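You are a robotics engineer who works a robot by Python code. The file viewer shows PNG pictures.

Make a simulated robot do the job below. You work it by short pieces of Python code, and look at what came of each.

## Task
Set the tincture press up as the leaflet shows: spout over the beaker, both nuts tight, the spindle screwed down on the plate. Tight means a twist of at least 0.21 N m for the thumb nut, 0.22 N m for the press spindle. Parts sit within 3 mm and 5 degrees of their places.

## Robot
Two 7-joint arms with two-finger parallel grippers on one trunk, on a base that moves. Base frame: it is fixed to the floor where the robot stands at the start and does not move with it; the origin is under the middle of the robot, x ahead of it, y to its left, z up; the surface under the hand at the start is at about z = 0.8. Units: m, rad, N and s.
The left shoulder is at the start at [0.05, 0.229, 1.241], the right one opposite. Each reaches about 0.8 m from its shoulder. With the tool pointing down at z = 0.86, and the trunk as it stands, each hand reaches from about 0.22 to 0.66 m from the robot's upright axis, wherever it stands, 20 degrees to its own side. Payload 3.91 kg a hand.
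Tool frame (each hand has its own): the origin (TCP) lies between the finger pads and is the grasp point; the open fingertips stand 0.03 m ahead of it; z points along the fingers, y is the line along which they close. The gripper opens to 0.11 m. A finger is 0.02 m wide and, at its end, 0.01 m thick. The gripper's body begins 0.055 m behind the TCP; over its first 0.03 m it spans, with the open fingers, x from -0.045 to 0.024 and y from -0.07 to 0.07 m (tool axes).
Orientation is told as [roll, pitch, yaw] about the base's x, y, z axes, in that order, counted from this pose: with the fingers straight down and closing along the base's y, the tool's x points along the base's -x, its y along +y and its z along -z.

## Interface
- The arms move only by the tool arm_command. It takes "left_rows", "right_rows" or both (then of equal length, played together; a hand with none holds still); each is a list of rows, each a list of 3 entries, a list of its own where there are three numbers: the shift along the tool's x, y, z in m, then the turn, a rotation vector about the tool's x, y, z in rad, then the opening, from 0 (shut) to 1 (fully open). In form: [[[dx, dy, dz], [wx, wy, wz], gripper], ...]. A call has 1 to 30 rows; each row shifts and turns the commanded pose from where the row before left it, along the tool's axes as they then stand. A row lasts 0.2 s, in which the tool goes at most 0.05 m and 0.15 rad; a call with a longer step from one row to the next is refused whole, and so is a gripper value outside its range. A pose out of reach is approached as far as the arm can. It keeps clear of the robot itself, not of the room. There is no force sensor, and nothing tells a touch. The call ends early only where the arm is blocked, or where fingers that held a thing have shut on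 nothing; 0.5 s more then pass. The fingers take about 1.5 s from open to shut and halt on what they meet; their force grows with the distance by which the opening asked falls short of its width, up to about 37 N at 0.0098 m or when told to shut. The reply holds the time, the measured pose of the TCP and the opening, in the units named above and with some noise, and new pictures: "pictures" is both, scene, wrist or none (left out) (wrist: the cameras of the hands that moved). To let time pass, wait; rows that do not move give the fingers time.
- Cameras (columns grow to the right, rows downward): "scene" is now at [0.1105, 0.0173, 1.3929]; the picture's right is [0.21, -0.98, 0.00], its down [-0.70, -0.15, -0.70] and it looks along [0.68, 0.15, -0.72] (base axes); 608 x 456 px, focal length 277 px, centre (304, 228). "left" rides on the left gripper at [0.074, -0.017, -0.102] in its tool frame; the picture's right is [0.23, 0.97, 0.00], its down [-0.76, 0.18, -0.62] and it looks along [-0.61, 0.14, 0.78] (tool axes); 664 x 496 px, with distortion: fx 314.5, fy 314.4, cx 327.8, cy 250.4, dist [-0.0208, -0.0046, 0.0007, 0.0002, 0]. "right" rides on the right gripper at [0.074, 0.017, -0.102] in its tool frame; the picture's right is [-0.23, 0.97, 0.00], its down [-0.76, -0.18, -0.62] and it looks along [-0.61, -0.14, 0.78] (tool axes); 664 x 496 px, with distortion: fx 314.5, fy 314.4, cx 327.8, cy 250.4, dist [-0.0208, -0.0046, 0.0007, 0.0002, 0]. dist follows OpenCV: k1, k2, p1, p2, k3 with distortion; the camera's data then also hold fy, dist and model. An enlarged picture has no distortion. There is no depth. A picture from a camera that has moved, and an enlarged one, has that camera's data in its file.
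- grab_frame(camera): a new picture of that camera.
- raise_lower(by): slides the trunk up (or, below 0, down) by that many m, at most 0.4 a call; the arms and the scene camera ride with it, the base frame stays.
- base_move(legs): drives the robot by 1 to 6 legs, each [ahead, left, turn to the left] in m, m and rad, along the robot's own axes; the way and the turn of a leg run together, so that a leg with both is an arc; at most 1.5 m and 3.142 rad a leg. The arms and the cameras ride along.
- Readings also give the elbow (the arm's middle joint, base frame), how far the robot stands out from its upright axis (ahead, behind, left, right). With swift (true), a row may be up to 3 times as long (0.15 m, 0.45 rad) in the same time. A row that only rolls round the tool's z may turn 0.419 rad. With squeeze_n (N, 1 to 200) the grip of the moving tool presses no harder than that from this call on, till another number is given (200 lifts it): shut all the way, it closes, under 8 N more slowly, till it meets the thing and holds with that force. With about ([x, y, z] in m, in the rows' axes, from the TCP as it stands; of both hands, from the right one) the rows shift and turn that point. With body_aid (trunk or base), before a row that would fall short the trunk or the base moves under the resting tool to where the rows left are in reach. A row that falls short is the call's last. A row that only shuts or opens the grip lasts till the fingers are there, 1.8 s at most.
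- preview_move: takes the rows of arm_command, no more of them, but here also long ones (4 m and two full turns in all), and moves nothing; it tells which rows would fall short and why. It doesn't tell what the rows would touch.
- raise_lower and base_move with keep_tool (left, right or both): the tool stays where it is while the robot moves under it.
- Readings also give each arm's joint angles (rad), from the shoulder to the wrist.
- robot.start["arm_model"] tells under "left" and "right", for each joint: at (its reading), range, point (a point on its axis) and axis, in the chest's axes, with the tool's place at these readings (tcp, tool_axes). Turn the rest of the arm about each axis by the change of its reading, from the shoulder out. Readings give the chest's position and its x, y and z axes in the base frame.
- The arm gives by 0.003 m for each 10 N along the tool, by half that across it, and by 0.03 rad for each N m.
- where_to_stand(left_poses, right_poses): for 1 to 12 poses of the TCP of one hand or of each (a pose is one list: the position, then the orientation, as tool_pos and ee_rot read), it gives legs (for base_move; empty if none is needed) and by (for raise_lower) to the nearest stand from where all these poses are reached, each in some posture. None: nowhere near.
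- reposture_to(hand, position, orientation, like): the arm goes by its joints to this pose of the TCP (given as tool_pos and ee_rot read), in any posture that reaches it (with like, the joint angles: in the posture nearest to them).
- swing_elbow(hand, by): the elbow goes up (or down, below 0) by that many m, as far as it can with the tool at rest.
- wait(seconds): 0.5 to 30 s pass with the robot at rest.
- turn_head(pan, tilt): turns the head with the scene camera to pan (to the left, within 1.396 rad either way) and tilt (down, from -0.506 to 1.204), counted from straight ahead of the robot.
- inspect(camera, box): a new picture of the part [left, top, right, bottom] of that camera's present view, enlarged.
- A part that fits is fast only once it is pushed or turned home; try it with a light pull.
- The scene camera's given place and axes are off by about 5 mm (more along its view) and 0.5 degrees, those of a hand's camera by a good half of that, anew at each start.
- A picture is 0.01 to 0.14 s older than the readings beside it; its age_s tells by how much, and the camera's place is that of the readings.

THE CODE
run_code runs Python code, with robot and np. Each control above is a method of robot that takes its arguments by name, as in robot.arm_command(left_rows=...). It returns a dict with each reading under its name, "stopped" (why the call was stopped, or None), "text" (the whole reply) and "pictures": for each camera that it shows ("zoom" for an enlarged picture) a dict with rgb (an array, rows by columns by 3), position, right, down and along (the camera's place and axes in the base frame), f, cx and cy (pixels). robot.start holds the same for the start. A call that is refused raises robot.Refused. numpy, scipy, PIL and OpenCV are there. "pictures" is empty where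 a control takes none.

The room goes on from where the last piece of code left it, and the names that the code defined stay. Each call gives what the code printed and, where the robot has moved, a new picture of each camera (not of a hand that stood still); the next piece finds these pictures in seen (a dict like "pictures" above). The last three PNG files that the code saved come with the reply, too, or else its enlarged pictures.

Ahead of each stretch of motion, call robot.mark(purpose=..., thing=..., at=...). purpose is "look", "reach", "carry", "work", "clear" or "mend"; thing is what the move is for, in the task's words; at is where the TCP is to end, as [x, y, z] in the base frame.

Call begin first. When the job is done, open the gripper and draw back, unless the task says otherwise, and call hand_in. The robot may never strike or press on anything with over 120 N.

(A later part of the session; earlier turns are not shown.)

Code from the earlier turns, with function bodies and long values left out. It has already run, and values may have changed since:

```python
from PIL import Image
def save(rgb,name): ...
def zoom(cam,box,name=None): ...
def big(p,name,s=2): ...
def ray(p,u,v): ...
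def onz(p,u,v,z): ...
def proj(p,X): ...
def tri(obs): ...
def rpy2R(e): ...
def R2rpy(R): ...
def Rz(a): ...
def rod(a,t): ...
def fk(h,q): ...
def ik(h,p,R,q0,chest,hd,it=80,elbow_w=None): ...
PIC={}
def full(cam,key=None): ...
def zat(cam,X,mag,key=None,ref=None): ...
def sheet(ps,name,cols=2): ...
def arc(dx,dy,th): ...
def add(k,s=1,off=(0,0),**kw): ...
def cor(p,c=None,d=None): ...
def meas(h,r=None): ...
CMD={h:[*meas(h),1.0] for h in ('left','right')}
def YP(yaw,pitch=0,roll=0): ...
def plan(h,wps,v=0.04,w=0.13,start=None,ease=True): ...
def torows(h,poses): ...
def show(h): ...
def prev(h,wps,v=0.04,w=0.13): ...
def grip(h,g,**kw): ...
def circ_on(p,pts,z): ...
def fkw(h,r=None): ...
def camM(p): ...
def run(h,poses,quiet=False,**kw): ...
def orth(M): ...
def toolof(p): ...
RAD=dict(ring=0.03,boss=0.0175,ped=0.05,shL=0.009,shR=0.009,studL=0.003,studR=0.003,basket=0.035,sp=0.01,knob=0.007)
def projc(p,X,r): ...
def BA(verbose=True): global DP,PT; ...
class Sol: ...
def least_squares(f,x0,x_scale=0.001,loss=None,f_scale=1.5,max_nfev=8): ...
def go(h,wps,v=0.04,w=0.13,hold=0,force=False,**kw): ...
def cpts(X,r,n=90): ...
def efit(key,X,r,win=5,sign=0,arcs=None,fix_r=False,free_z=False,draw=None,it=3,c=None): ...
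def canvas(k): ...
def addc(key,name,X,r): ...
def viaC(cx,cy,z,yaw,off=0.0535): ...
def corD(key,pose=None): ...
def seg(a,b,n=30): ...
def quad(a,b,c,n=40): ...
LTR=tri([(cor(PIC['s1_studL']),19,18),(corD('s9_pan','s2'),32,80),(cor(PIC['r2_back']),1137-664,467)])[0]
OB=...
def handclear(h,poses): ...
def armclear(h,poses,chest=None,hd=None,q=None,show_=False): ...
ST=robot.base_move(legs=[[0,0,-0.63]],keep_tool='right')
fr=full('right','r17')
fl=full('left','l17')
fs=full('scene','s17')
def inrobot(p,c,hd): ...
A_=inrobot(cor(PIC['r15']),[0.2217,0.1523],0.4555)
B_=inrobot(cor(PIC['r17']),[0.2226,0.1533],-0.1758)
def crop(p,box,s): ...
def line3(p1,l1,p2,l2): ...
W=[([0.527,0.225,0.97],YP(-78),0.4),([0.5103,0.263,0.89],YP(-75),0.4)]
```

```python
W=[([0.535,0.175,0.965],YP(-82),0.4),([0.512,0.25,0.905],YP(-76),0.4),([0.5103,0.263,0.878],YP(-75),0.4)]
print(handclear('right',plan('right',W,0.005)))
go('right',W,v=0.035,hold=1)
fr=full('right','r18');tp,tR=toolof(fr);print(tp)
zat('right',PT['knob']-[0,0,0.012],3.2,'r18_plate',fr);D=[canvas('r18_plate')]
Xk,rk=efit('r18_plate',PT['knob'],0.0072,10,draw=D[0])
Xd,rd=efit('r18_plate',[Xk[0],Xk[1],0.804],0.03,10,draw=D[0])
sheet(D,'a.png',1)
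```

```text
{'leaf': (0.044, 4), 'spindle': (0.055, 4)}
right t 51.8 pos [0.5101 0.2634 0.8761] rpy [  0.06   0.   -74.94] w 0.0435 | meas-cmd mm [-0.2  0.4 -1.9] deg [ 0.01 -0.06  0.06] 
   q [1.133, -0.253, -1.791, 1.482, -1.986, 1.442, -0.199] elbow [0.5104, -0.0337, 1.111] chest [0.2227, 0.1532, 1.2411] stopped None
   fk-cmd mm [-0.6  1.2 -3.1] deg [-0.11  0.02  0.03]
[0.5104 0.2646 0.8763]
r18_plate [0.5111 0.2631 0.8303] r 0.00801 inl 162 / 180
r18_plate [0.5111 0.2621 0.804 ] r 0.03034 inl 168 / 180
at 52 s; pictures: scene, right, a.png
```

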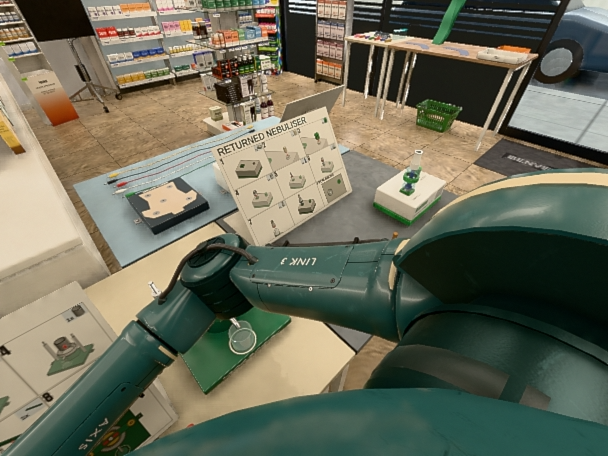

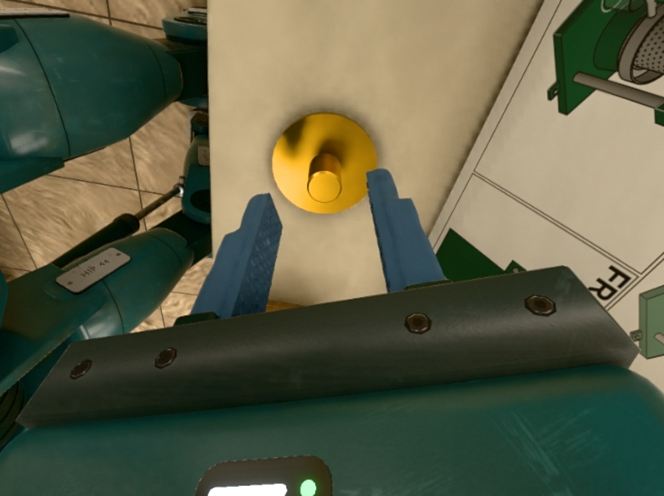

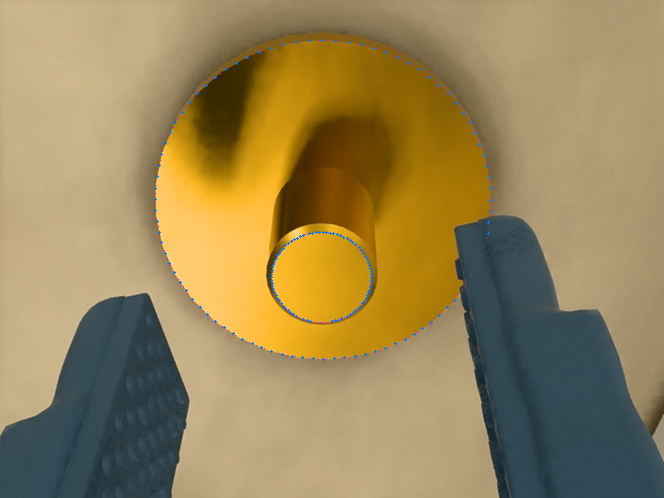

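```python
RAD['knob']=0.008;addc('r18_plate','knob',Xk,rk)
p=CMD['right'][0]
go('right',[(p+[0.0007,-0.0012,-0.035],None,0.33)],v=0.025,pictures='none')
grip('right',0,squeeze_n=25,pictures='none')
assert 0.014<ST['right_gripper_width']<0.02
p=CMD['right'][0]
W=[(p+[0.002,-0.008,0.05],None,None),([0.525,0.17,0.985],None,None),([0.535,0.02,1.02],None,None)]
print(handclear('right',plan('right',W,0.005)),armclear('right',plan('right',W)))
robot.mark(purpose="carry",thing="plate",at=[0.535,0.02,1.02])
go('right',W,v=0.04,pictures='none')
robot.mark(purpose="reach",thing="bag",at=[0.953,0.229,0.88])
ST=robot.base_move(legs=[[0,0,-0.70]]);print(ST['stopped'])
ST=robot.turn_head(pan=0.6,tilt=0.78);print(ST['text'])
for h in CMD: CMD[h]=[*meas(h),CMD[h][2]]
fs=full('scene','s19');fl=full('left','l19');fr=full('right','r19');big(fs,'a.png',2)
```

```text
right t 53.5 pos [0.5099 0.2608 0.8415] rpy [ -0.06  -0.11 -75.  ] w 0.035 | meas-cmd mm [-1.1 -1.  -1.5] deg [-0.13  0.03 -0.  ] 
   q [1.082, -0.255, -1.845, 1.417, -2.023, 1.379, -0.227] elbow [0.5026, -0.0343, 1.0991] chest [0.2227, 0.1531, 1.2411] stopped None
   fk-cmd mm [-0.9 -0.1 -1.8] deg [-0.16  0.06  0.08]
right t 54.7 pos [0.51   0.2608 0.8416] rpy [ -0.06   0.   -74.94] w 0.0174 | meas-cmd mm [-1.  -1.  -1.4] deg [-0.01  0.06  0.06] 
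   q [1.084, -0.255, -1.845, 1.417, -2.023, 1.379, -0.227] elbow [0.5026, -0.0343, 1.0991] chest [0.2227, 0.1532, 1.2411] stopped None
   fk-cmd mm [-0.2 -0.1 -1.4] deg [-0.18 -0.05  0.08]
{'leaf': (0.045, 0)} ({'spindle': 0.118}, array([ 1.3959,  0.5595, -1.5056,  2.1678, -1.7092,  1.6305, -0.4091]))
right t 57.1 pos [0.5346 0.0212 1.0191] rpy [ -0.06   0.   -74.94] w 0.0172 | meas-cmd mm [-0.4  1.2 -0.9] deg [-0.01  0.06  0.06] 
   q [1.384, 0.552, -1.497, 2.169, -1.716, 1.639, -0.403] elbow [0.4729, -0.2737, 1.1918] chest [0.2238, 0.1523, 1.2411] stopped None
   fk-cmd mm [-0.1  1.4 -0.7] deg [0.02 0.01 0.05]
None
t: 61.4
left_tool_pos: [0.6258, 0.046, 1.2061]
left_ee_rot: [0.0, -0.001, -0.896]
left_gripper_width: 0.1101
left_joint angles: [-0.269, 2.281, 0.595, 2.155, -0.876, 1.381, -2.314]
left_elbow: [0.6557, 0.3394, 1.4394]
right_tool_pos: [0.37, -0.1504, 1.0194]
right_ee_rot: [-0.004, -0.002, -2.027]
right_gripper_width: 0.0172
right_joint angles: [1.384, 0.55, -1.499, 2.168, -1.716, 1.641, -0.401]
right_elbow: [0.1336, -0.3304, 1.1923]
trunk travel left (down, up): [-0.461, 0.042]
robot x, y, heading: [0.2245, 0.1542, -0.898]
stands out: [0.39, 0.295, 0.53, 0.432]
chest position: [0.2237, 0.1521, 1.2411]
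chest axes: [[0.625, -0.7806, -0.0001], [0.7806, 0.625, 0.0], [0.0, -0.0001, 1.0]]
head pan, tilt: [0.6, 0.778]
at 61 s; pictures: scene, right, left, a.png
```

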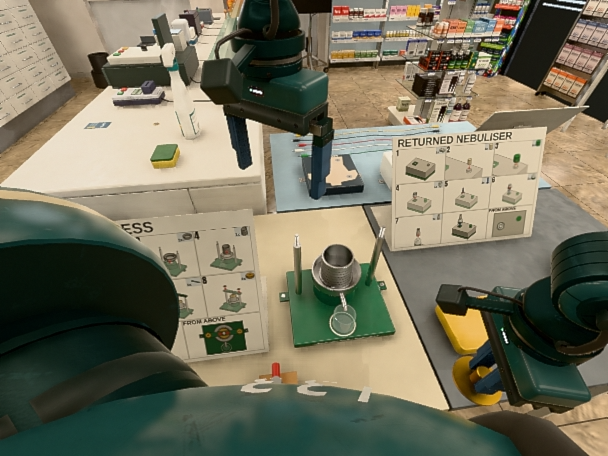

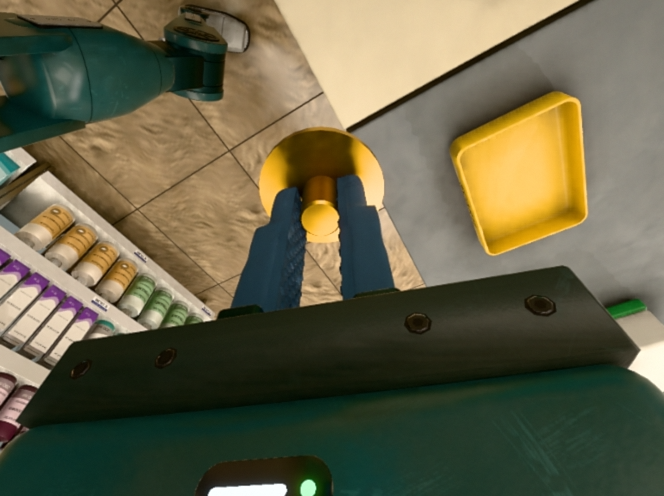

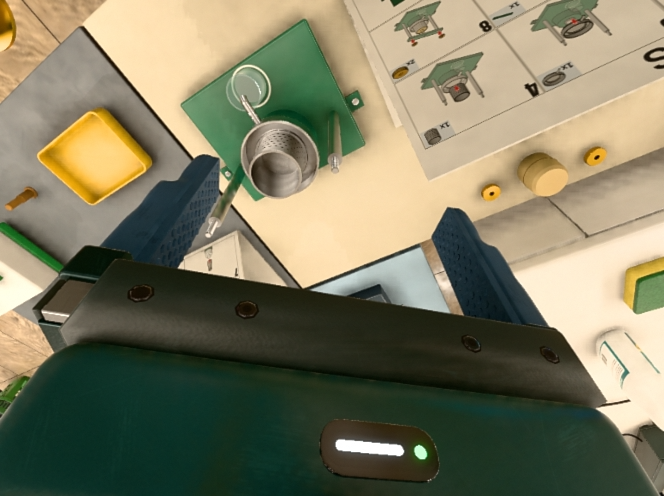

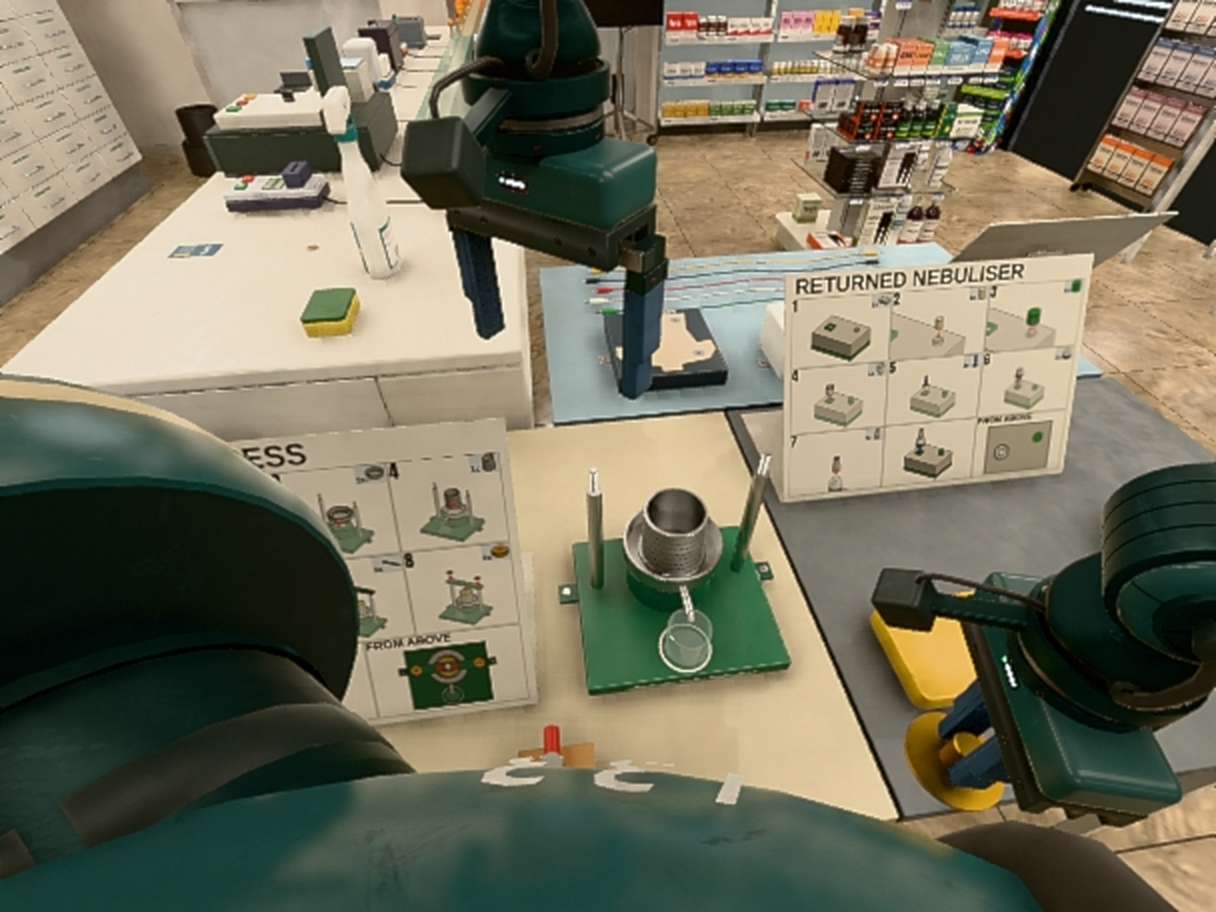

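```python
a=[zat('left',(305,130),4,'l19_press',fl),zat('left',(235,200),6,'l19_studR',fl),zat('left',(545,175),4,'l19_back',fl),zat('left',(480,250),3,'l19_counter',fl),zat('scene',(335,275),4.3,'s19_press',fs),zat('scene',(215,185),4,'s19_counter',fs)]
sheet(a,'a.png')
for k,ns in (('l19_press',('studL','shL','lugL','ring')),('l19_studR',('studR','shR','lugR')),('l19_back',('nut1',)),('s19_press',('studL','shL','lugL','studR','shR','lugR'))): print(k,{n:proj(cor(PIC[k]),PT[n])[0].round(1) for n in ns})
```

```text
l19_press {'studL': array([448.3, 411.7]), 'shL': array([447. , 368.3]), 'lugL': array([528.7, 135.4]), 'ring': array([113.1,  76.2])}
l19_studR {'studR': array([165.9, 458.9]), 'shR': array([206.6, 380.2]), 'lugR': array([283.8,  92.2])}
l19_back {'nut1': array([110.6, 323.2])}
s19_press {'studL': array([140.3,  57.5]), 'shL': array([141.8,  99.9]), 'lugL': array([ 83.3, 317.6]), 'studR': array([512.6,  20.7]), 'shR': array([500.9,  63.2]), 'lugR': array([505.2, 267.4])}
at 61 s; pictures: a.png
```

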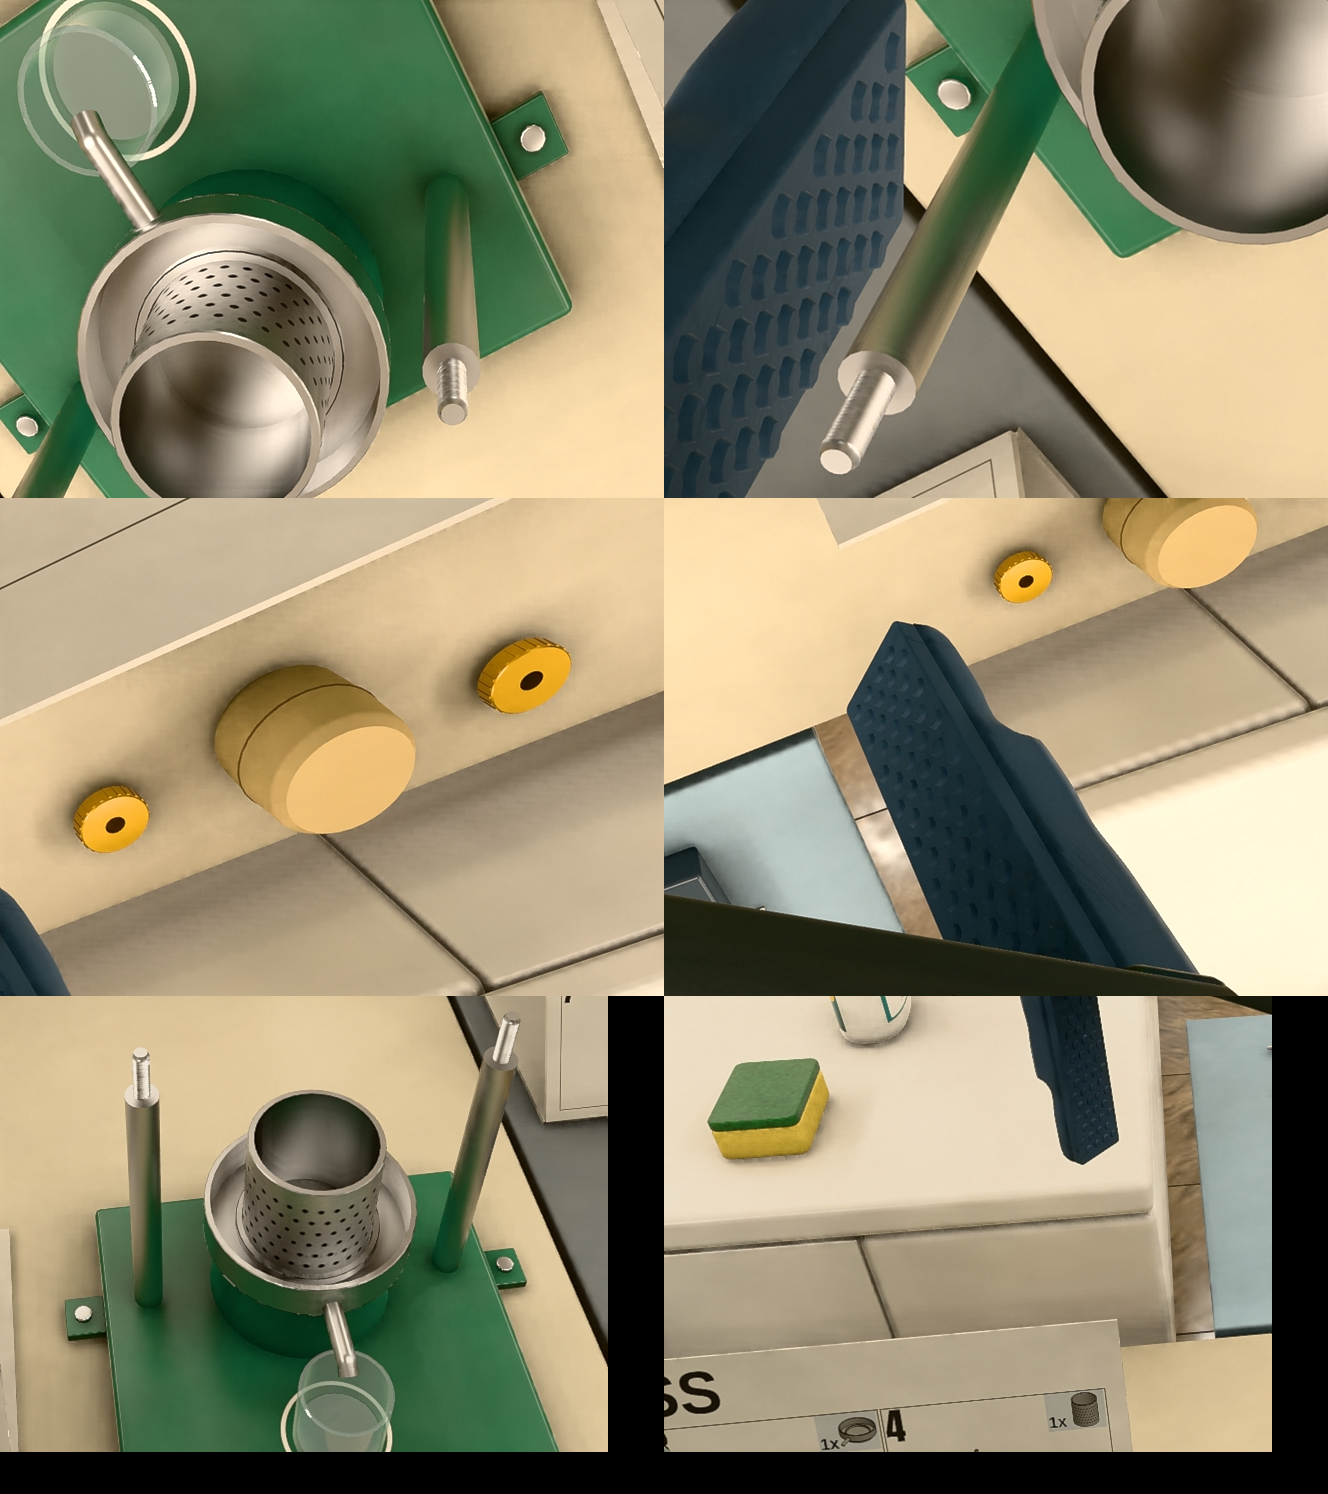

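```python
add('l19_press',studL=(453.5,412.5),shL=(451.5,369.5),lugL=(533,138))
add('l19_studR',off=(664,0),studR=(836.5,461.5),shR=(876.5,382.5),lugR=(954,95))
add('l19_back',off=(0,498),nut1=(115.5,825),nut2=(531.5,680),bag=(350.5,778.5));add('r2_nuts',nut2=(539,337.5),bag=(329,315));RAD['bag']=0.025
add('s19_press',off=(0,996),studL=(140.5,1054),shL=(142,1097),lugL=(83,1312.5),studR=(512,1018),shR=(500.5,1059),lugR=(505,1263.5))
RAD['basketF']=0.0336
D=[canvas('s19_press'),canvas('l19_press')]
X,r=efit('s19_press',[0.659,-0.0702,0.94],0.0336,3,draw=D[0],fix_r=True);addc('s19_press','basketF',X,r)
X,r=efit('l19_press',[0.660,-0.0695,0.94],0.0336,4,draw=D[1],fix_r=True);addc('l19_press','basketF',X,r)
addc('r16_b','basketF',[0.6593,-0.0698,0.9403],0.0336);addc('r16_b','panF',[0.6595,-0.0701,0.8912],0.055)
BA()
X,e=tri([(cor(PIC['l19_counter']),1311-664,707-498),(cor(PIC['s19_counter']),861-664,1237-996)]);print('seam top',X,e)
U=np.array([0.9858,-0.168,0]);V=np.array([0.168,0.9858,0])
def uv(X): d=np.array(X)-PT['boss'];return np.array([d@U,d@V,X[2]])
print('seam',uv(X),[ (n,uv(PT[n])) for n in ('bag','nut1','nut2')],uv(LTR))
sheet(D,'a.png')
```

```text
s19_press [ 0.6587 -0.0705  0.94  ] r 0.03360 inl 155 / 180
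l19_press [ 0.6598 -0.0694  0.94  ] r 0.03360 inl 109 / 132
scene [-0.0012  0.0031  0.0035 -0.0001  0.0002  0.0078] [0.0008 0.0016 0.0015 0.0014 0.0012 0.0012]
left [-0.0011  0.0004 -0.0045 -0.0012 -0.0065 -0.0025] [0.0007 0.0013 0.0016 0.0015 0.0014 0.0014]
right [ 0.0028  0.0004  0.0037  0.0007 -0.0005 -0.0028] [0.0004 0.0012 0.0015 0.0011 0.0013 0.0012]
bag [0.9536 0.2302 0.8631] [0.0029 0.0009 0.0035]
basket [ 0.7831 -0.174   0.8699] [0.0005 0.0004 0.002 ]
basketF [ 0.6587 -0.0701  0.9405] [0.0004 0.0004 0.002 ]
beaker [ 0.8901 -0.197   0.8441] [0.0007 0.0006 0.0021]
boss [ 0.6594 -0.0703  0.8663] [0.0003 0.0003 0.002 ]
knob [0.5108 0.2627 0.8301] [0.0005 0.0005 0.002 ]
lugL [0.6799 0.05   0.809 ] [0.0004 0.0004 0.002 ]
lugR [ 0.639  -0.1906  0.809 ] [0.0004 0.0004 0.002 ]
nut1 [0.9513 0.1535 0.816 ] [0.0015 0.0006 0.0024]
nut2 [0.9926 0.3177 0.8161] [0.0039 0.0017 0.0045]
pan [ 0.8409 -0.0536  0.835 ] [0.0008 0.0008 0.0023]
panF [ 0.6587 -0.0705  0.8917] [0.0004 0.0004 0.002 ]
panring [ 0.8423 -0.0542  0.8178] [0.0008 0.0008 0.0024]
ped [ 0.6595 -0.0703  0.8593] [0.0003 0.0003 0.002 ]
ring [ 0.569  -0.055   0.8189] [0.0004 0.0004 0.002 ]
shL [0.6737 0.0134 0.9852] [0.0003 0.0003 0.0019]
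shR [ 0.6452 -0.1541  0.9852] [0.0004 0.0004 0.0019]
sp [0.4724 0.109  0.9031] [0.0004 0.0004 0.002 ]
spout [0.8247 0.0351 0.8154] [0.0008 0.0009 0.0022]
studL [0.6737 0.0135 1.0131] [0.0003 0.0003 0.0019]
studR [ 0.6452 -0.1541  1.0131] [0.0004 0.0004 0.0019]
l0 [ 0.0002  0.0001 -0.0001 -0.0007  0.0002  0.0003]
l19 [-0.0003 -0.0001  0.      0.0006 -0.0005 -0.0004]
r0 [-0.0001  0.0001 -0.0001  0.0001 -0.0004 -0.0001]
r11 [ 0.0008 -0.0002 -0.0003  0.0001  0.0007 -0.0001]
r13 [-0.0004 -0.0003 -0.      0.0002 -0.0004  0.0002]
r15 [ 0.0001  0.0002 -0.0003 -0.0002  0.0001  0.0001]
r16 [-0.0002  0.0005  0.0002 -0.0004 -0.0001 -0.    ]
r17 [ 0.0001  0.0002  0.0001 -0.0002  0.0002 -0.    ]
r18 [-0.0003  0.     -0.     -0.     -0.0002 -0.    ]
r2 [-0.0005 -0.0002 -0.0002  0.0004 -0.0008 -0.0006]
r3 [ 0.0004  0.0001  0.     -0.0001  0.0003  0.0001]
r5 [ 0.0003 -0.0008  0.0003  0.0003  0.0002  0.0007]
r6 [-0.      0.0003  0.0001 -0.0002  0.     -0.0003]
r9 [ 0.0002  0.      0.0002 -0.      0.0003 -0.    ]
s1 [ 0.0001  0.0005 -0.0002  0.0001  0.0001 -0.0004]
s17 [ 0.0001  0.0002  0.0001 -0.0003  0.0004 -0.0002]
s19 [-0.     -0.0002 -0.0002  0.0001 -0.     -0.0001]
s2 [-0.     -0.0003  0.0003 -0.0003  0.0002  0.0008]
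s9 [-0.0002 -0.0002 -0.      0.0005 -0.0006  0.0001]
rms 0.49401320008023203 [(('s2_back', 'shL'), array([ 0.1, -2.3])), (('r2_press', 'boss'), array([-1.1,  2.3]))]
seam top [1.0587 0.2382 0.9014] [0.0001, 0.0001]
seam [0.3417 0.3712 0.9014] [('bag', array([0.2395, 0.3456, 0.8631])), ('nut1', array([0.2502, 0.2696, 0.816 ])), ('nut2', array([0.2632, 0.4385, 0.8161]))] [0.0243 0.1619 1.0665]
at 61 s; pictures: a.png
```

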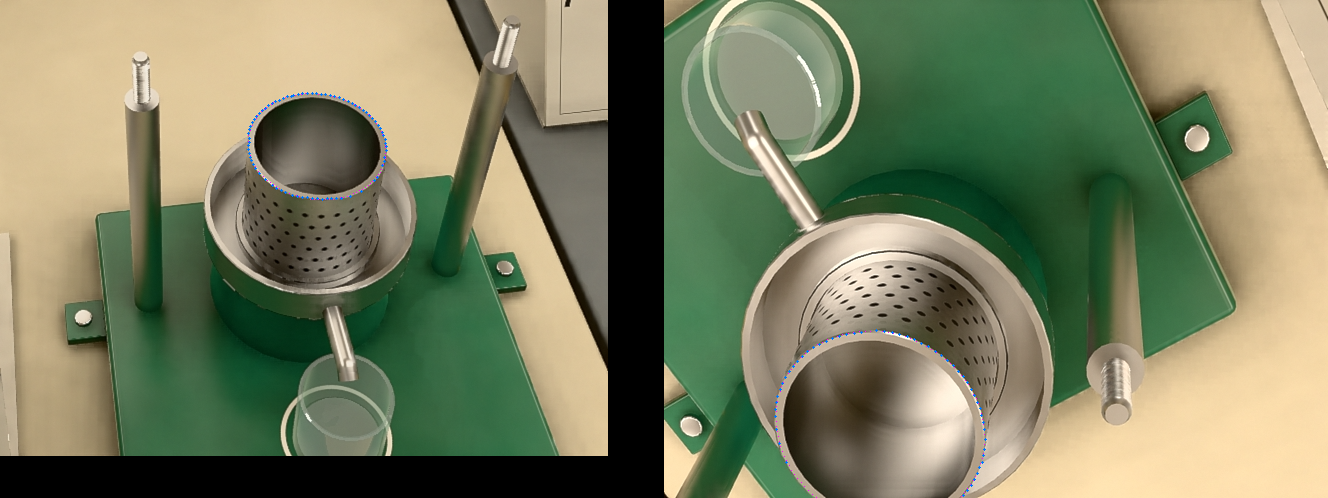

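```python
def xy(u,v,z): return np.array([*(PT['boss']+u*U+v*V)[:2],z])
OB['counter']=(np.r_[quad(xy(0.336,0.17,0.8),xy(0.336,0.7,0.8),xy(0.336,0.17,0.935),60),quad(xy(0.336,0.17,0.935),xy(0.336,0.7,0.935),xy(0.5,0.17,0.935),30)],0.0)
W=[([0.81,0.145,1.15],YP(-5),0.9),([0.935,0.22,1.04],YP(12),0.8),([0.9536,0.2302,0.935],YP(15),0.78),([0.9536,0.2302,0.88],YP(15),0.75)]
print(handclear('left',plan('left',W,0.005)),armclear('left',plan('left',W),show_=True));prev('left',W)
go('left',W[:1])
fl=full('left','l20');big(fl,'a.png',2)
```

```text
[0.6374 0.0519 1.2057] [-0.25  2.26  0.56  2.14 -0.89  1.39 -2.28] [0.6573 0.3493 1.4356] 0.0
[0.6612 0.0641 1.2031] [-0.21  2.21  0.49  2.12 -0.93  1.42 -2.23] [0.6597 0.363  1.4256] 0.0
[0.6861 0.0771 1.1982] [-0.18  2.16  0.41  2.08 -0.97  1.45 -2.18] [0.6622 0.3757 1.4144] 0.0
[0.7125 0.0911 1.1907] [-0.14  2.11  0.33  2.04 -1.02  1.46 -2.13] [0.6649 0.3872 1.402 ] 0.0
[0.741  0.1065 1.1805] [-0.11  2.06  0.25  1.99 -1.08  1.48 -2.09] [0.6678 0.3976 1.3885] 0.0
[0.772  0.1236 1.1675] [-0.08  2.01  0.17  1.92 -1.13  1.49 -2.07] [0.671  0.4063 1.3742] 0.0
[0.803  0.141  1.1533] [-0.07  1.97  0.1   1.85 -1.18  1.49 -2.06] [0.6742 0.4121 1.3611] 0.0
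[0.8333 0.1586 1.1379] [-0.08  1.93  0.05  1.76 -1.22  1.48 -2.08] [0.6778 0.415  1.3495] 0.0
[0.8622 0.1759 1.1199] [-0.11  1.9   0.03  1.66 -1.25  1.45 -2.11] [0.6822 0.415  1.3388] 0.0001
[0.8896 0.1926 1.099 ] [-0.19  1.88  0.03  1.56 -1.27  1.42 -2.14] [0.6877 0.4117 1.3293] 0.0001
[0.9145 0.2078 1.0743] [-0.32  1.86  0.07  1.45 -1.26  1.36 -2.18] [0.6946 0.4048 1.3209] 0.0
[0.9337 0.2193 1.0435] [-0.48  1.86  0.13  1.35 -1.22  1.28 -2.22] [0.7026 0.3943 1.3129] 0.0
[0.9443 0.2251 1.0072] [-0.67  1.88  0.19  1.28 -1.17  1.18 -2.25] [0.7109 0.3813 1.3045] 0.0
[0.9512 0.2289 0.9698] [-0.87  1.9   0.26  1.21 -1.1   1.08 -2.29] [0.7196 0.3656 1.2942] 0.0001
[0.9536 0.2302 0.9317] [-1.07  1.94  0.32  1.15 -1.01  0.98 -2.33] [0.7276 0.3488 1.2806] 0.0001
[0.9536 0.2302 0.8934] [-1.12  2.12  0.06  1.08 -0.56  0.78 -2.54] [0.7369 0.2986 1.2942] 0.0357
[0.9536 0.2302 0.88  ] [-1.12  2.17  0.01  1.07 -0.43  0.75 -2.61] [0.7374 0.2872 1.2987] 0.0648
{'counter': (0.028, 0)} ({'leaf': 0.106}, array([-1.1219,  2.1672,  0.0099,  1.0659, -0.4298,  0.7471, -2.605 ]))
17 left hand would fall short: row 16, 17 (row 16: joint 1 at its end (1 is at the shoulder); short by 0.004 m and 0.0 rad; another posture of the arm reaches the last pose; with body_aid the robot looks for a place from which the rows are in reach)
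left t 63.5 pos [0.8086 0.1478 1.1489] rpy [-0.23  0.06 -4.93] w 0.1 | meas-cmd mm [-1.4  2.8 -1.1] deg [-0.22  0.08  0.07] 
   q [-0.058, 1.943, 0.084, 1.833, -1.204, 1.496, -2.058] elbow [0.6756, 0.4168, 1.3547] chest [0.2236, 0.1519, 1.2411] stopped None
   fk-cmd mm [-1.3  1.5 -1.1] deg [-0.04  0.09  0.01]
at 63 s; pictures: scene, left, a.png
```

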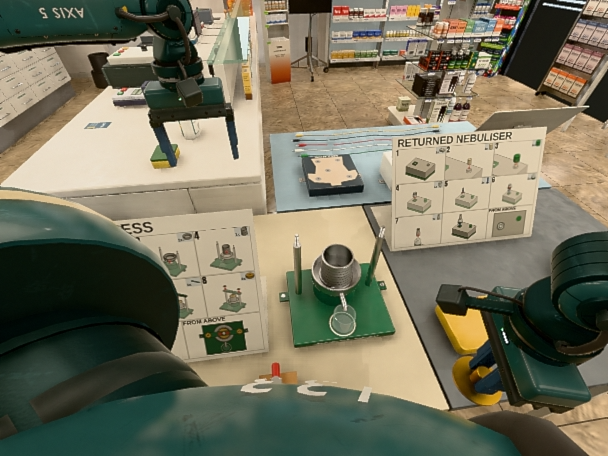

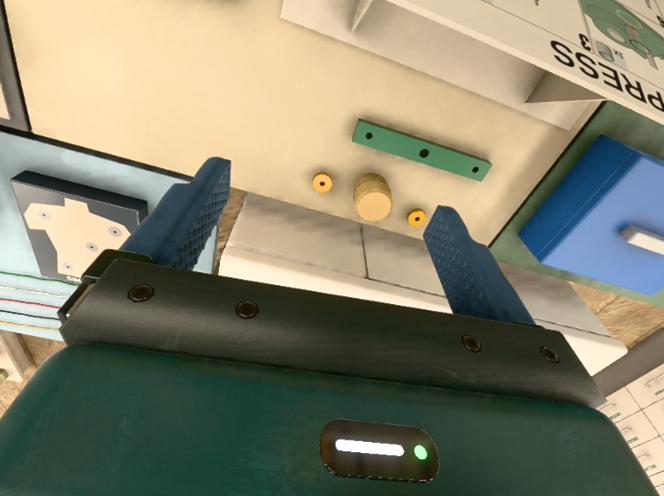

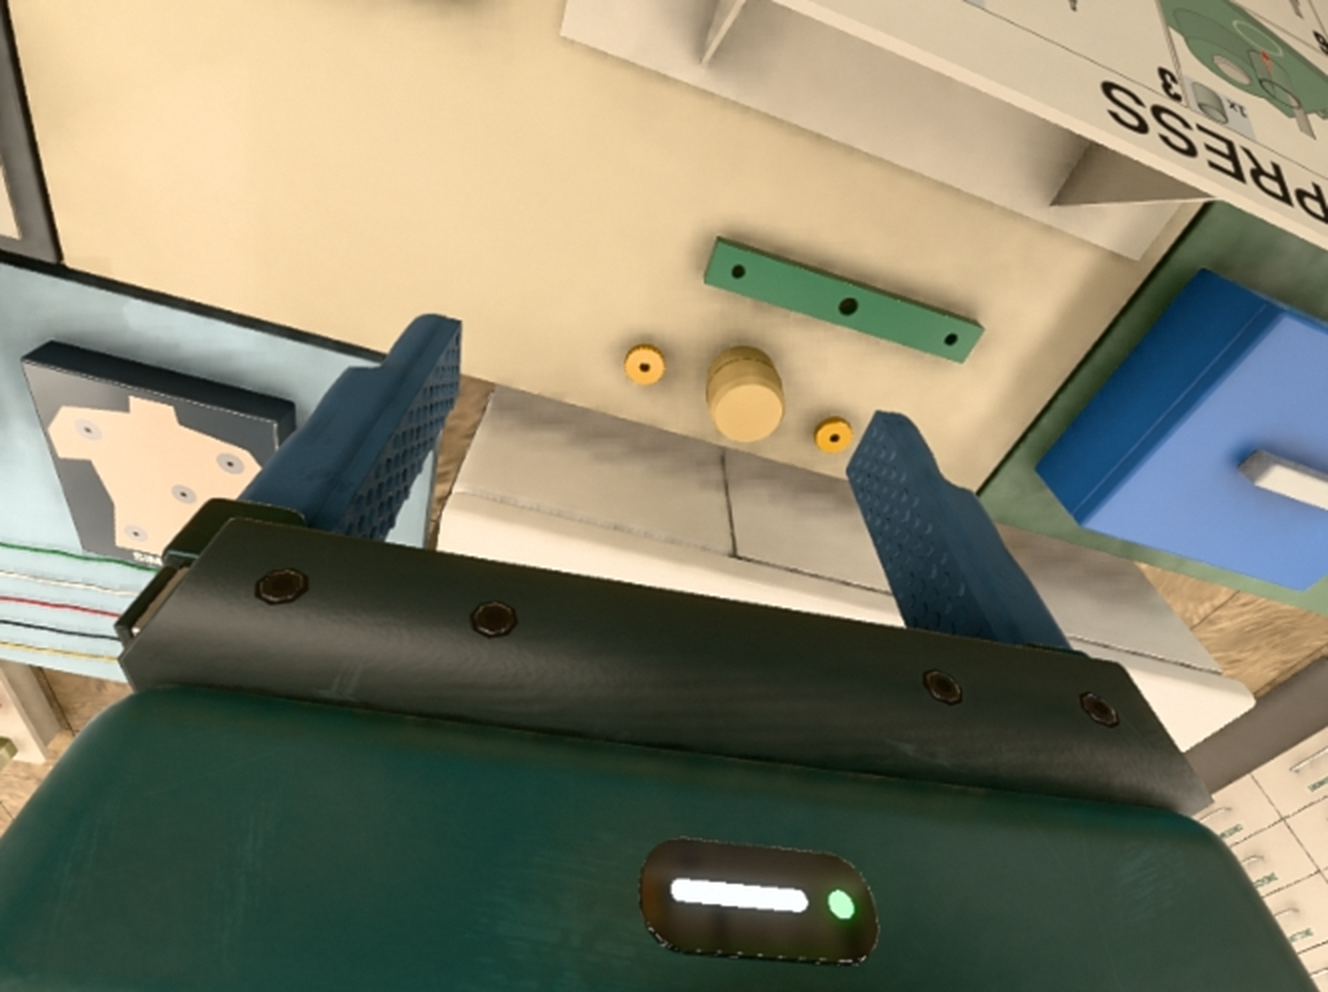

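```python
sheet([zat('left',(422,152),4,'l20_bar',fl),zat('left',(370,200),5,'l20_back',fl),zat('left',(300,255),3.5,'l20_counter',fl)],'a.png')
```

```text
at 63 s; pictures: a.png
```

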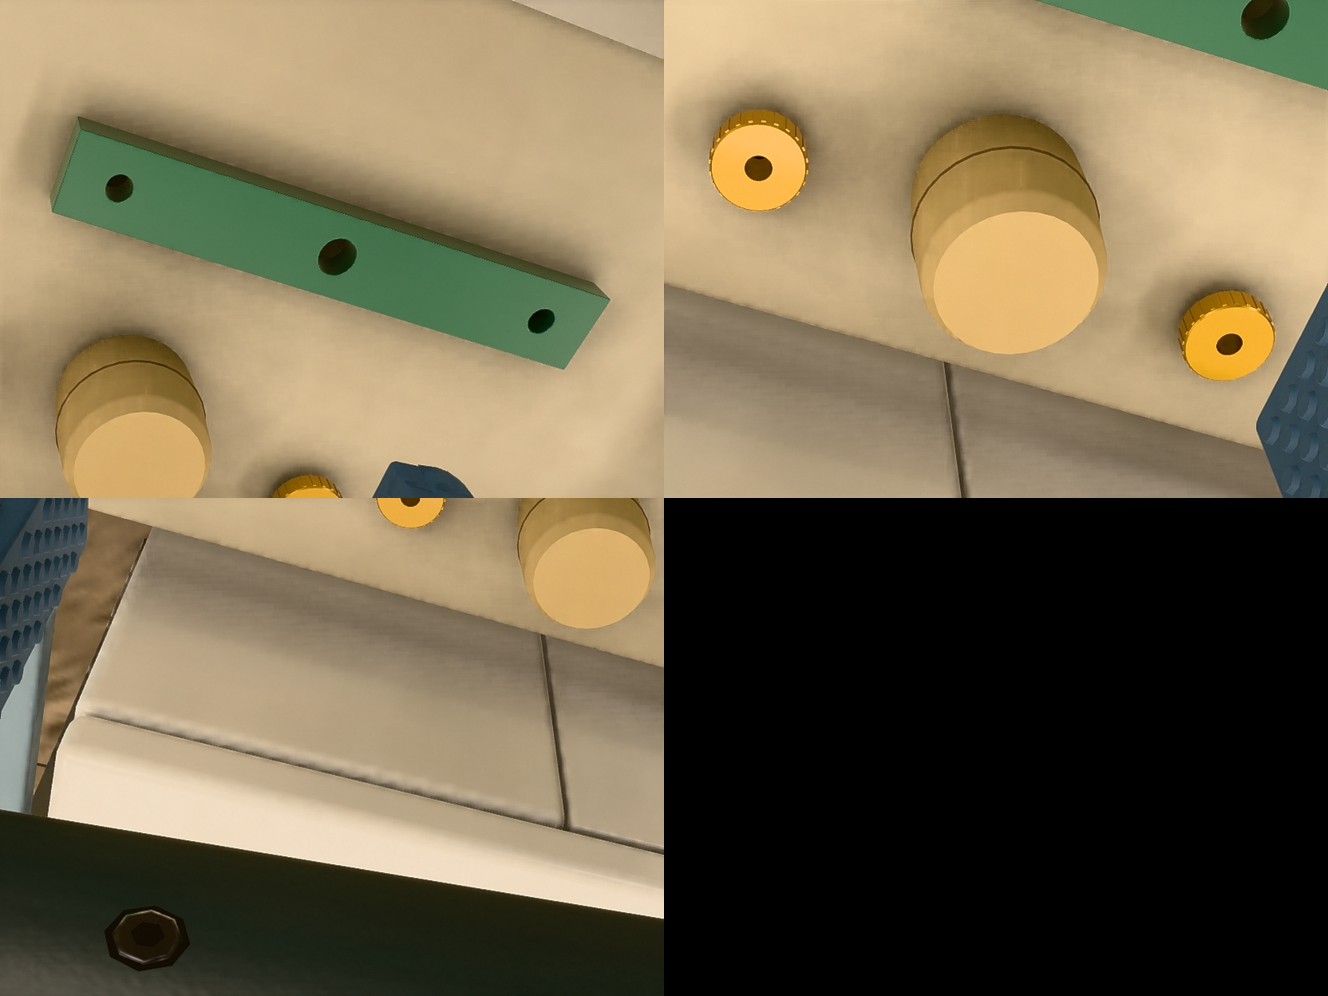

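```python
add('l20_back',off=(664,0),nut1=(758.5,168),nut2=(1229.5,344),bag=(1016,283))
import io,contextlib
def BAq(*ns):
    with contextlib.redirect_stdout(io.StringIO()) as f: BA()
    L=f.getvalue().splitlines();print('\n'.join([l for l in L if l.split()[0] in ns+('left','right','rms')]))
BAq('bag','nut1','nut2','l20','boss')
c=cor(PIC['l20_bar'])
for z in (0.813,0.815,0.817):
    h_=[onz(c,*q,z) for q in ((119.5,188),(337.5,257),(541,321))];print(z,h_,np.linalg.norm(h_[0]-h_[2]),np.degrees(np.arctan2(*(h_[2]-h_[0])[1::-1])))
k_=[onz(c,*q,0.815) for q in ((84,129),(55,212),(564,370),(610,299))];print(np.linalg.norm(k_[0]-k_[1]),np.linalg.norm(k_[1]-k_[2]),uv(h_[1]))
print('holes',circ_on(c,[(105.5,189),(133.5,187),(120,174),(119,202)],0.815)[1],circ_on(c,[(318,259),(357,255),(340,239),(335,275)],0.815)[1])
c=cor(PIC['l20_back']);print('nut',circ_on(c,[(46,168),(144,168),(95,211)],0.816)[1],circ_on(c,[(80.5,168),(109,168),(95,181),(95,155.5)],0.816)[1])
print('counter',uv(tri([(cor(PIC['l20_counter']),74,718-498),(cor(PIC['s19_counter']),1151-664,1212-996)])[0]),uv(tri([(cor(PIC['l20_counter']),60,752-498),(cor(PIC['s19_counter']),1149-664,1186-996)])[0]))
BAR=h_[1]
def study(cu,cv,hd,cz,targets,q0):
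    ch=xy(cu,cv,cz);out=[]
    for n,p,yaw in targets:
        ps=plan('left',[(p,YP(yaw),None)],start=(xy(0.12,0.26,1.15),YP(yaw),1))
        q=q0
        for a,R,g in [ps[0]]*2+ps: q,e,P=ik('left',a,R,q,ch,np.radians(hd))
        A=np.r_[seg(P[1],P[3],20),seg(P[3],P[5],20)];cl=np.linalg.norm(A[:,None]-OB['leaf'][0][None],axis=2).min()
        print('  ',n,q.round(2),'elbow',P[3].round(3),'err %.4f leaf %.3f'%(e,cl))
print(uv(np.array(ST['chest position'])))
T=[('bag',[0.9536,0.23,0.88],15),('bar',[BAR[0],BAR[1],0.833],80),('nut1',[0.951,0.1535,0.833],10),('nut2',[0.9926,0.3177,0.833],15)]
q0=ST['left_joint angles']
for st in ((-0.467,0.146,-51.3,1.2),(-0.467,0.146,-51.3,1.15),(-0.467,0.29,-70,1.2),(-0.467,0.29,-70,1.15),(-0.467,0.35,-85,1.2),(-0.467,0.35,-85,1.15)): print(st);study(*st,T,q0)
print('normal');q1=[1.9,1.35,-2.2,1.8,-1.1,1.4,-2.0]
for st in ((-0.467,0.146,-51.3,1.241),(-0.467,0.29,-65,1.241),(-0.455,0.27,-55,1.241)): print(st);study(*st,T,q1)
```

```text
left [-0.001   0.0005 -0.0047 -0.0015 -0.0064 -0.0024] [0.0007 0.0013 0.0016 0.0015 0.0013 0.0013]
right [ 0.0028  0.0004  0.0037  0.0007 -0.0006 -0.0028] [0.0004 0.0012 0.0015 0.0011 0.0013 0.0012]
bag [0.9544 0.2303 0.8623] [0.0017 0.0007 0.0027]
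boss [ 0.6594 -0.0703  0.8662] [0.0003 0.0003 0.002 ]
nut1 [0.9514 0.1535 0.8159] [0.0013 0.0005 0.0023]
nut2 [0.9918 0.3172 0.8167] [0.0022 0.0011 0.0031]
l20 [ 0.      0.0002 -0.0002 -0.0004  0.0003  0.0002]
rms 0.49710531119882356 [(('s2_back', 'shL'), array([ 0.1, -2.3])), (('r2_press', 'boss'), array([-1. ,  2.3]))]
0.813 [array([0.8706, 0.2086, 0.813 ]), array([0.8836, 0.2927, 0.813 ]), array([0.8963, 0.3765, 0.813 ])] 0.16987520064329312 81.30856898187855
0.815 [array([0.87  , 0.2082, 0.815 ]), array([0.8829, 0.292 , 0.815 ]), array([0.8956, 0.3754, 0.815 ])] 0.16910607221564936 81.30856898187857
0.817 [array([0.8694, 0.2079, 0.817 ]), array([0.8822, 0.2913, 0.817 ]), array([0.8948, 0.3743, 0.817 ])] 0.16833694378800565 81.30856898187862
0.029642849636559845 0.2077204340507485 [0.1589 0.3939 0.817 ]
holes 0.00488409081019561 0.0068366555371342464
nut 0.015096451820234677 0.0043420736493423465
counter [0.3455 0.1575 0.9008] [0.3453 0.1571 0.9235]
[-0.467   0.1458  1.2411]
(-0.467, 0.146, -51.3, 1.2)
   bag [-1.12  1.95  0.33  1.13 -0.98  0.95 -2.34] elbow [0.73  0.344 1.235] err 0.0001 leaf 0.124
   bar [ 0.    1.6  -0.64  1.45 -1.44  0.94 -1.02] elbow [0.686 0.438 1.197] err 0.0000 leaf 0.049
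   nut1 [-1.12  2.35  0.    1.04 -0.28  0.74 -2.63] elbow [0.734 0.234 1.277] err 0.1141 leaf 0.169
   nut2 [ 0.51  1.12 -0.36  0.67 -1.96  1.38 -2.66] elbow [0.702 0.363 1.086] err 0.0001 leaf 0.009
(-0.467, 0.146, -51.3, 1.15)
   bag [-0.89  1.9   0.28  1.2  -1.1   1.09 -2.29] elbow [0.72  0.366 1.202] err 0.0000 leaf 0.102
   bar [ 0.12  1.73 -0.74  1.53 -1.35  0.97 -1.03] elbow [0.681 0.441 1.188] err 0.0000 leaf 0.044
   nut1 [-1.12  2.27  0.1   1.09 -0.56  0.84 -2.48] elbow [0.736 0.256 1.219] err 0.0258 leaf 0.118
   nut2 [ 0.45  1.2  -0.27  0.81 -1.95  1.49 -2.6 ] elbow [0.701 0.383 1.054] err 0.0000 leaf 0.004
(-0.467, 0.29, -70, 1.2)
   bag [ 0.45  1.65 -0.99  1.36 -1.37  1.07 -1.98] elbow [0.774 0.425 1.211] err 0.0000 leaf 0.122
   bar [ 0.34  1.81 -1.25  1.66 -1.32  0.67 -0.74] elbow [0.763 0.442 1.254] err 0.0000 leaf 0.090
   nut1 [ 0.39  1.29 -0.63  1.16 -1.72  1.26 -1.99] elbow [0.775 0.378 1.117] err 0.0000 leaf 0.051
   nut2 [ 0.56  1.62 -1.35  1.09 -1.09  0.92 -2.35] elbow [0.774 0.426 1.199] err 0.0000 leaf 0.108
(-0.467, 0.29, -70, 1.15)
   bag [ 0.5   1.73 -0.95  1.41 -1.34  1.16 -1.97] elbow [0.768 0.437 1.185] err 0.0000 leaf 0.103
   bar [ 0.46  1.93 -1.26  1.74 -1.29  0.78 -0.76] elbow [0.748 0.459 1.233] err 0.0000 leaf 0.079
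   nut1 [ 0.32  1.36 -0.48  1.26 -1.72  1.37 -1.96] elbow [0.777 0.39  1.086] err 0.0000 leaf 0.023
   nut2 [ 0.66  1.72 -1.34  1.19 -1.15  1.01 -2.3 ] elbow [0.766 0.444 1.175] err 0.0000 leaf 0.088
(-0.467, 0.35, -85, 1.2)
   bag [ 0.79  1.87 -1.57  1.41 -1.16  0.89 -2.  ] elbow [0.787 0.402 1.252] err 0.0000 leaf 0.149
   bar [ 0.71  1.97 -1.78  1.71 -1.23  0.56 -0.75] elbow [0.777 0.418 1.274] err 0.0000 leaf 0.100
   nut1 [ 0.61  1.62 -1.34  1.23 -1.24  0.92 -1.99] elbow [0.8   0.345 1.2  ] err 0.0000 leaf 0.126
   nut2 [ 1.06  1.83 -2.04  1.16 -0.9   0.8  -2.39] elbow [0.788 0.409 1.223] err 0.0000 leaf 0.129
(-0.467, 0.35, -85, 1.15)
   bag [ 0.87  1.96 -1.49  1.47 -1.22  1.04 -1.98] elbow [0.777 0.424 1.216] err 0.0000 leaf 0.126
   bar [ 0.81  2.1  -1.72  1.79 -1.27  0.72 -0.74] elbow [0.757 0.451 1.245] err 0.0000 leaf 0.086
   nut1 [ 0.68  1.72 -1.3   1.32 -1.27  1.02 -1.95] elbow [0.798 0.363 1.174] err 0.0000 leaf 0.104
   nut2 [ 1.1   1.96 -1.88  1.25 -1.09  0.95 -2.29] elbow [0.775 0.441 1.19 ] err 0.0000 leaf 0.102
normal
(-0.467, 0.146, -51.3, 1.241)
   bag [ 1.63  1.24 -2.36  1.05 -1.13  0.97 -2.32] elbow [0.73  0.348 1.233] err 0.0000 leaf 0.123
   bar [ 1.72  1.46 -2.54  1.36 -1.33  0.79 -1.07] elbow [0.702 0.412 1.231] err 0.0001 leaf 0.066
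   nut1 [ 1.4   1.   -2.23  0.86 -1.05  0.92 -2.36] elbow [0.74  0.278 1.198] err 0.0000 leaf 0.102
   nut2 [ 1.19  1.09 -2.3   0.46 -0.59  1.   -2.85] elbow [0.73  0.314 1.17 ] err 0.0000 leaf 0.080
(-0.467, 0.29, -65, 1.241)
   bag [ 1.77  1.38 -2.45  1.24 -1.27  0.95 -2.  ] elbow [0.781 0.408 1.24 ] err 0.0000 leaf 0.141
   bar [ 1.8   1.62 -2.54  1.55 -1.57  0.84 -0.68] elbow [0.757 0.477 1.224] err 0.0001 leaf 0.079
   nut1 [ 1.45  1.1  -2.29  0.99 -1.08  0.87 -2.1 ] elbow [0.785 0.321 1.209] err 0.0000 leaf 0.125
   nut2 [ 1.52  1.35 -2.52  0.95 -0.84  0.81 -2.44] elbow [0.782 0.401 1.22 ] err 0.0000 leaf 0.125
(-0.455, 0.27, -55, 1.241)
   bag [ 1.61  1.17 -2.26  1.19 -1.28  0.98 -2.  ] elbow [0.779 0.412 1.233] err 0.0000 leaf 0.137
   bar [ 1.67  1.36 -2.45  1.52 -1.49  0.79 -0.67] elbow [0.764 0.471 1.233] err 0.0000 leaf 0.084
   nut1 [ 1.39  0.9  -2.15  0.91 -1.17  0.94 -2.09] elbow [0.778 0.331 1.193] err 0.0000 leaf 0.112
   nut2 [ 1.41  1.18 -2.29  0.91 -1.    0.88 -2.38] elbow [0.776 0.418 1.206] err 0.0000 leaf 0.114
at 63 s; pictures: none, as the robot has not moved
```

```python
OB['counter']=(np.r_[quad(xy(0.342,0.155,0.8),xy(0.342,0.7,0.8),xy(0.342,0.155,0.927),80),quad(xy(0.342,0.155,0.927),xy(0.342,0.7,0.927),xy(0.5,0.155,0.927),30)],0.0)
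ch=np.array(ST['chest position']);hd=np.arctan2(ST['chest axes'][0][1],ST['chest axes'][0][0]);q0=np.array(ST['left_joint angles'])
for tgt in ([0.94,0.223,1.05],[0.9544,0.2303,0.98]):
    q1,e,P=ik('left',tgt,YP(15),[1.8,1.3,-2.2,1.3,-1.2,1.25,-2.2],ch,hd);print(q1,P[3],e)
    for s_ in np.linspace(0,1,9):
        t,R,P,A=fk('left',q0+(q1-q0)*s_);print((Rz(hd)@t+ch).round(3),np.degrees(R2rpy(Rz(hd)@R)).round(0),(Rz(hd)@P[3]+ch).round(3))
```

```text
[ 2.1     1.4579 -2.1766  1.314  -1.4957  1.5087 -2.1479] [0.7039 0.4083 1.2571] 6.565918665279709e-06
[0.809 0.146 1.149] [-0.  0. -5.] [0.675 0.415 1.354]
[0.836 0.186 1.14 ] [-3.  0.  3.] [0.665 0.441 1.334]
[0.855 0.216 1.12 ] [-5.  2.  9.] [0.66  0.457 1.31 ]
[0.868 0.232 1.095] [-6.  4. 13.] [0.661 0.464 1.284]
[0.878 0.236 1.069] [-7.  6. 14.] [0.666 0.461 1.262]
[0.888 0.231 1.048] [-6.  7. 15.] [0.676 0.451 1.246]
[0.901 0.223 1.037] [-5.  6. 15.] [0.687 0.436 1.24 ]
[0.918 0.218 1.037] [-3.  4. 15.] [0.697 0.421 1.244]
[0.94  0.223 1.05 ] [-0. -0. 15.] [0.704 0.408 1.257]
[ 1.8955  1.3955 -2.224   1.1988 -1.3922  1.2829 -2.2252] [0.7135 0.3905 1.2517] 2.7292879263402242e-06
[0.809 0.146 1.149] [-0.  0. -5.] [0.675 0.415 1.354]
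[0.839 0.184 1.129] [-3.  1.  3.] [0.667 0.439 1.332]
[0.859 0.213 1.1  ] [-6.  4.  9.] [0.664 0.454 1.306]
[0.873 0.228 1.064] [-8.  7. 13.] [0.666 0.458 1.279]
[0.883 0.232 1.029] [-8.  9. 15.] [0.673 0.453 1.257]
[0.893 0.228 0.998] [-7.  9. 16.] [0.683 0.441 1.241]
[0.906 0.223 0.978] [-6.  8. 16.] [0.694 0.425 1.234]
[0.926 0.222 0.971] [-3.  5. 15.] [0.705 0.407 1.238]
[0.954 0.23  0.98 ] [-0. -0. 15.] [0.713 0.39  1.252]
at 63 s; pictures: none, as the robot has not moved
```

```python
tgt=[0.9544,0.2303,0.96]
q1,e,P=ik('left',tgt,YP(15),[1.85,1.38,-2.25,1.2,-1.35,1.25,-2.2],ch,hd);print(q1,P[3])
robot.mark(purpose="reach",thing="bag",at=[0.9544,0.2303,0.878])
ST=robot.reposture_to(hand='left',position=tgt,orientation=[0,0,float(np.radians(15))],like=q1.tolist())
CMD['left']=[np.array(tgt),YP(15),0.9];show('left')
fl=full('left','l21');tp,tR=toolof(fl);print(tp)
zat('left',PT['bag']-[0,0,0.02],3,'l21_bag',fl);D=[canvas('l21_bag')]
Xg,rg=efit('l21_bag',PT['bag'],0.024,12,draw=D[0])
D+=[zat('left',PT['nut1'],6,'l21_nut1',fl),zat('left',PT['nut2'],6,'l21_nut2',fl)]
sheet(D,'a.png')
```

```text
[ 1.8453  1.3744 -2.2473  1.1789 -1.3564  1.2184 -2.2361] [0.7163 0.3845 1.2495]
left t 67.5 pos [0.9538 0.2311 0.9601] rpy [ 0.11  0.   15.01] w 0.1 | meas-cmd mm [-0.6  0.8  0.1] deg [0.11 0.03 0.01] 
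   q [1.782, 1.381, -2.159, 1.176, -1.382, 1.239, -2.232] elbow [0.7177, 0.3862, 1.2463] chest [0.2236, 0.1519, 1.2408] stopped None
[0.9546 0.2307 0.9614]
l21_bag [0.9539 0.2313 0.8623] r 0.02395 inl 170 / 180
at 67 s; pictures: scene, left, a.png
```

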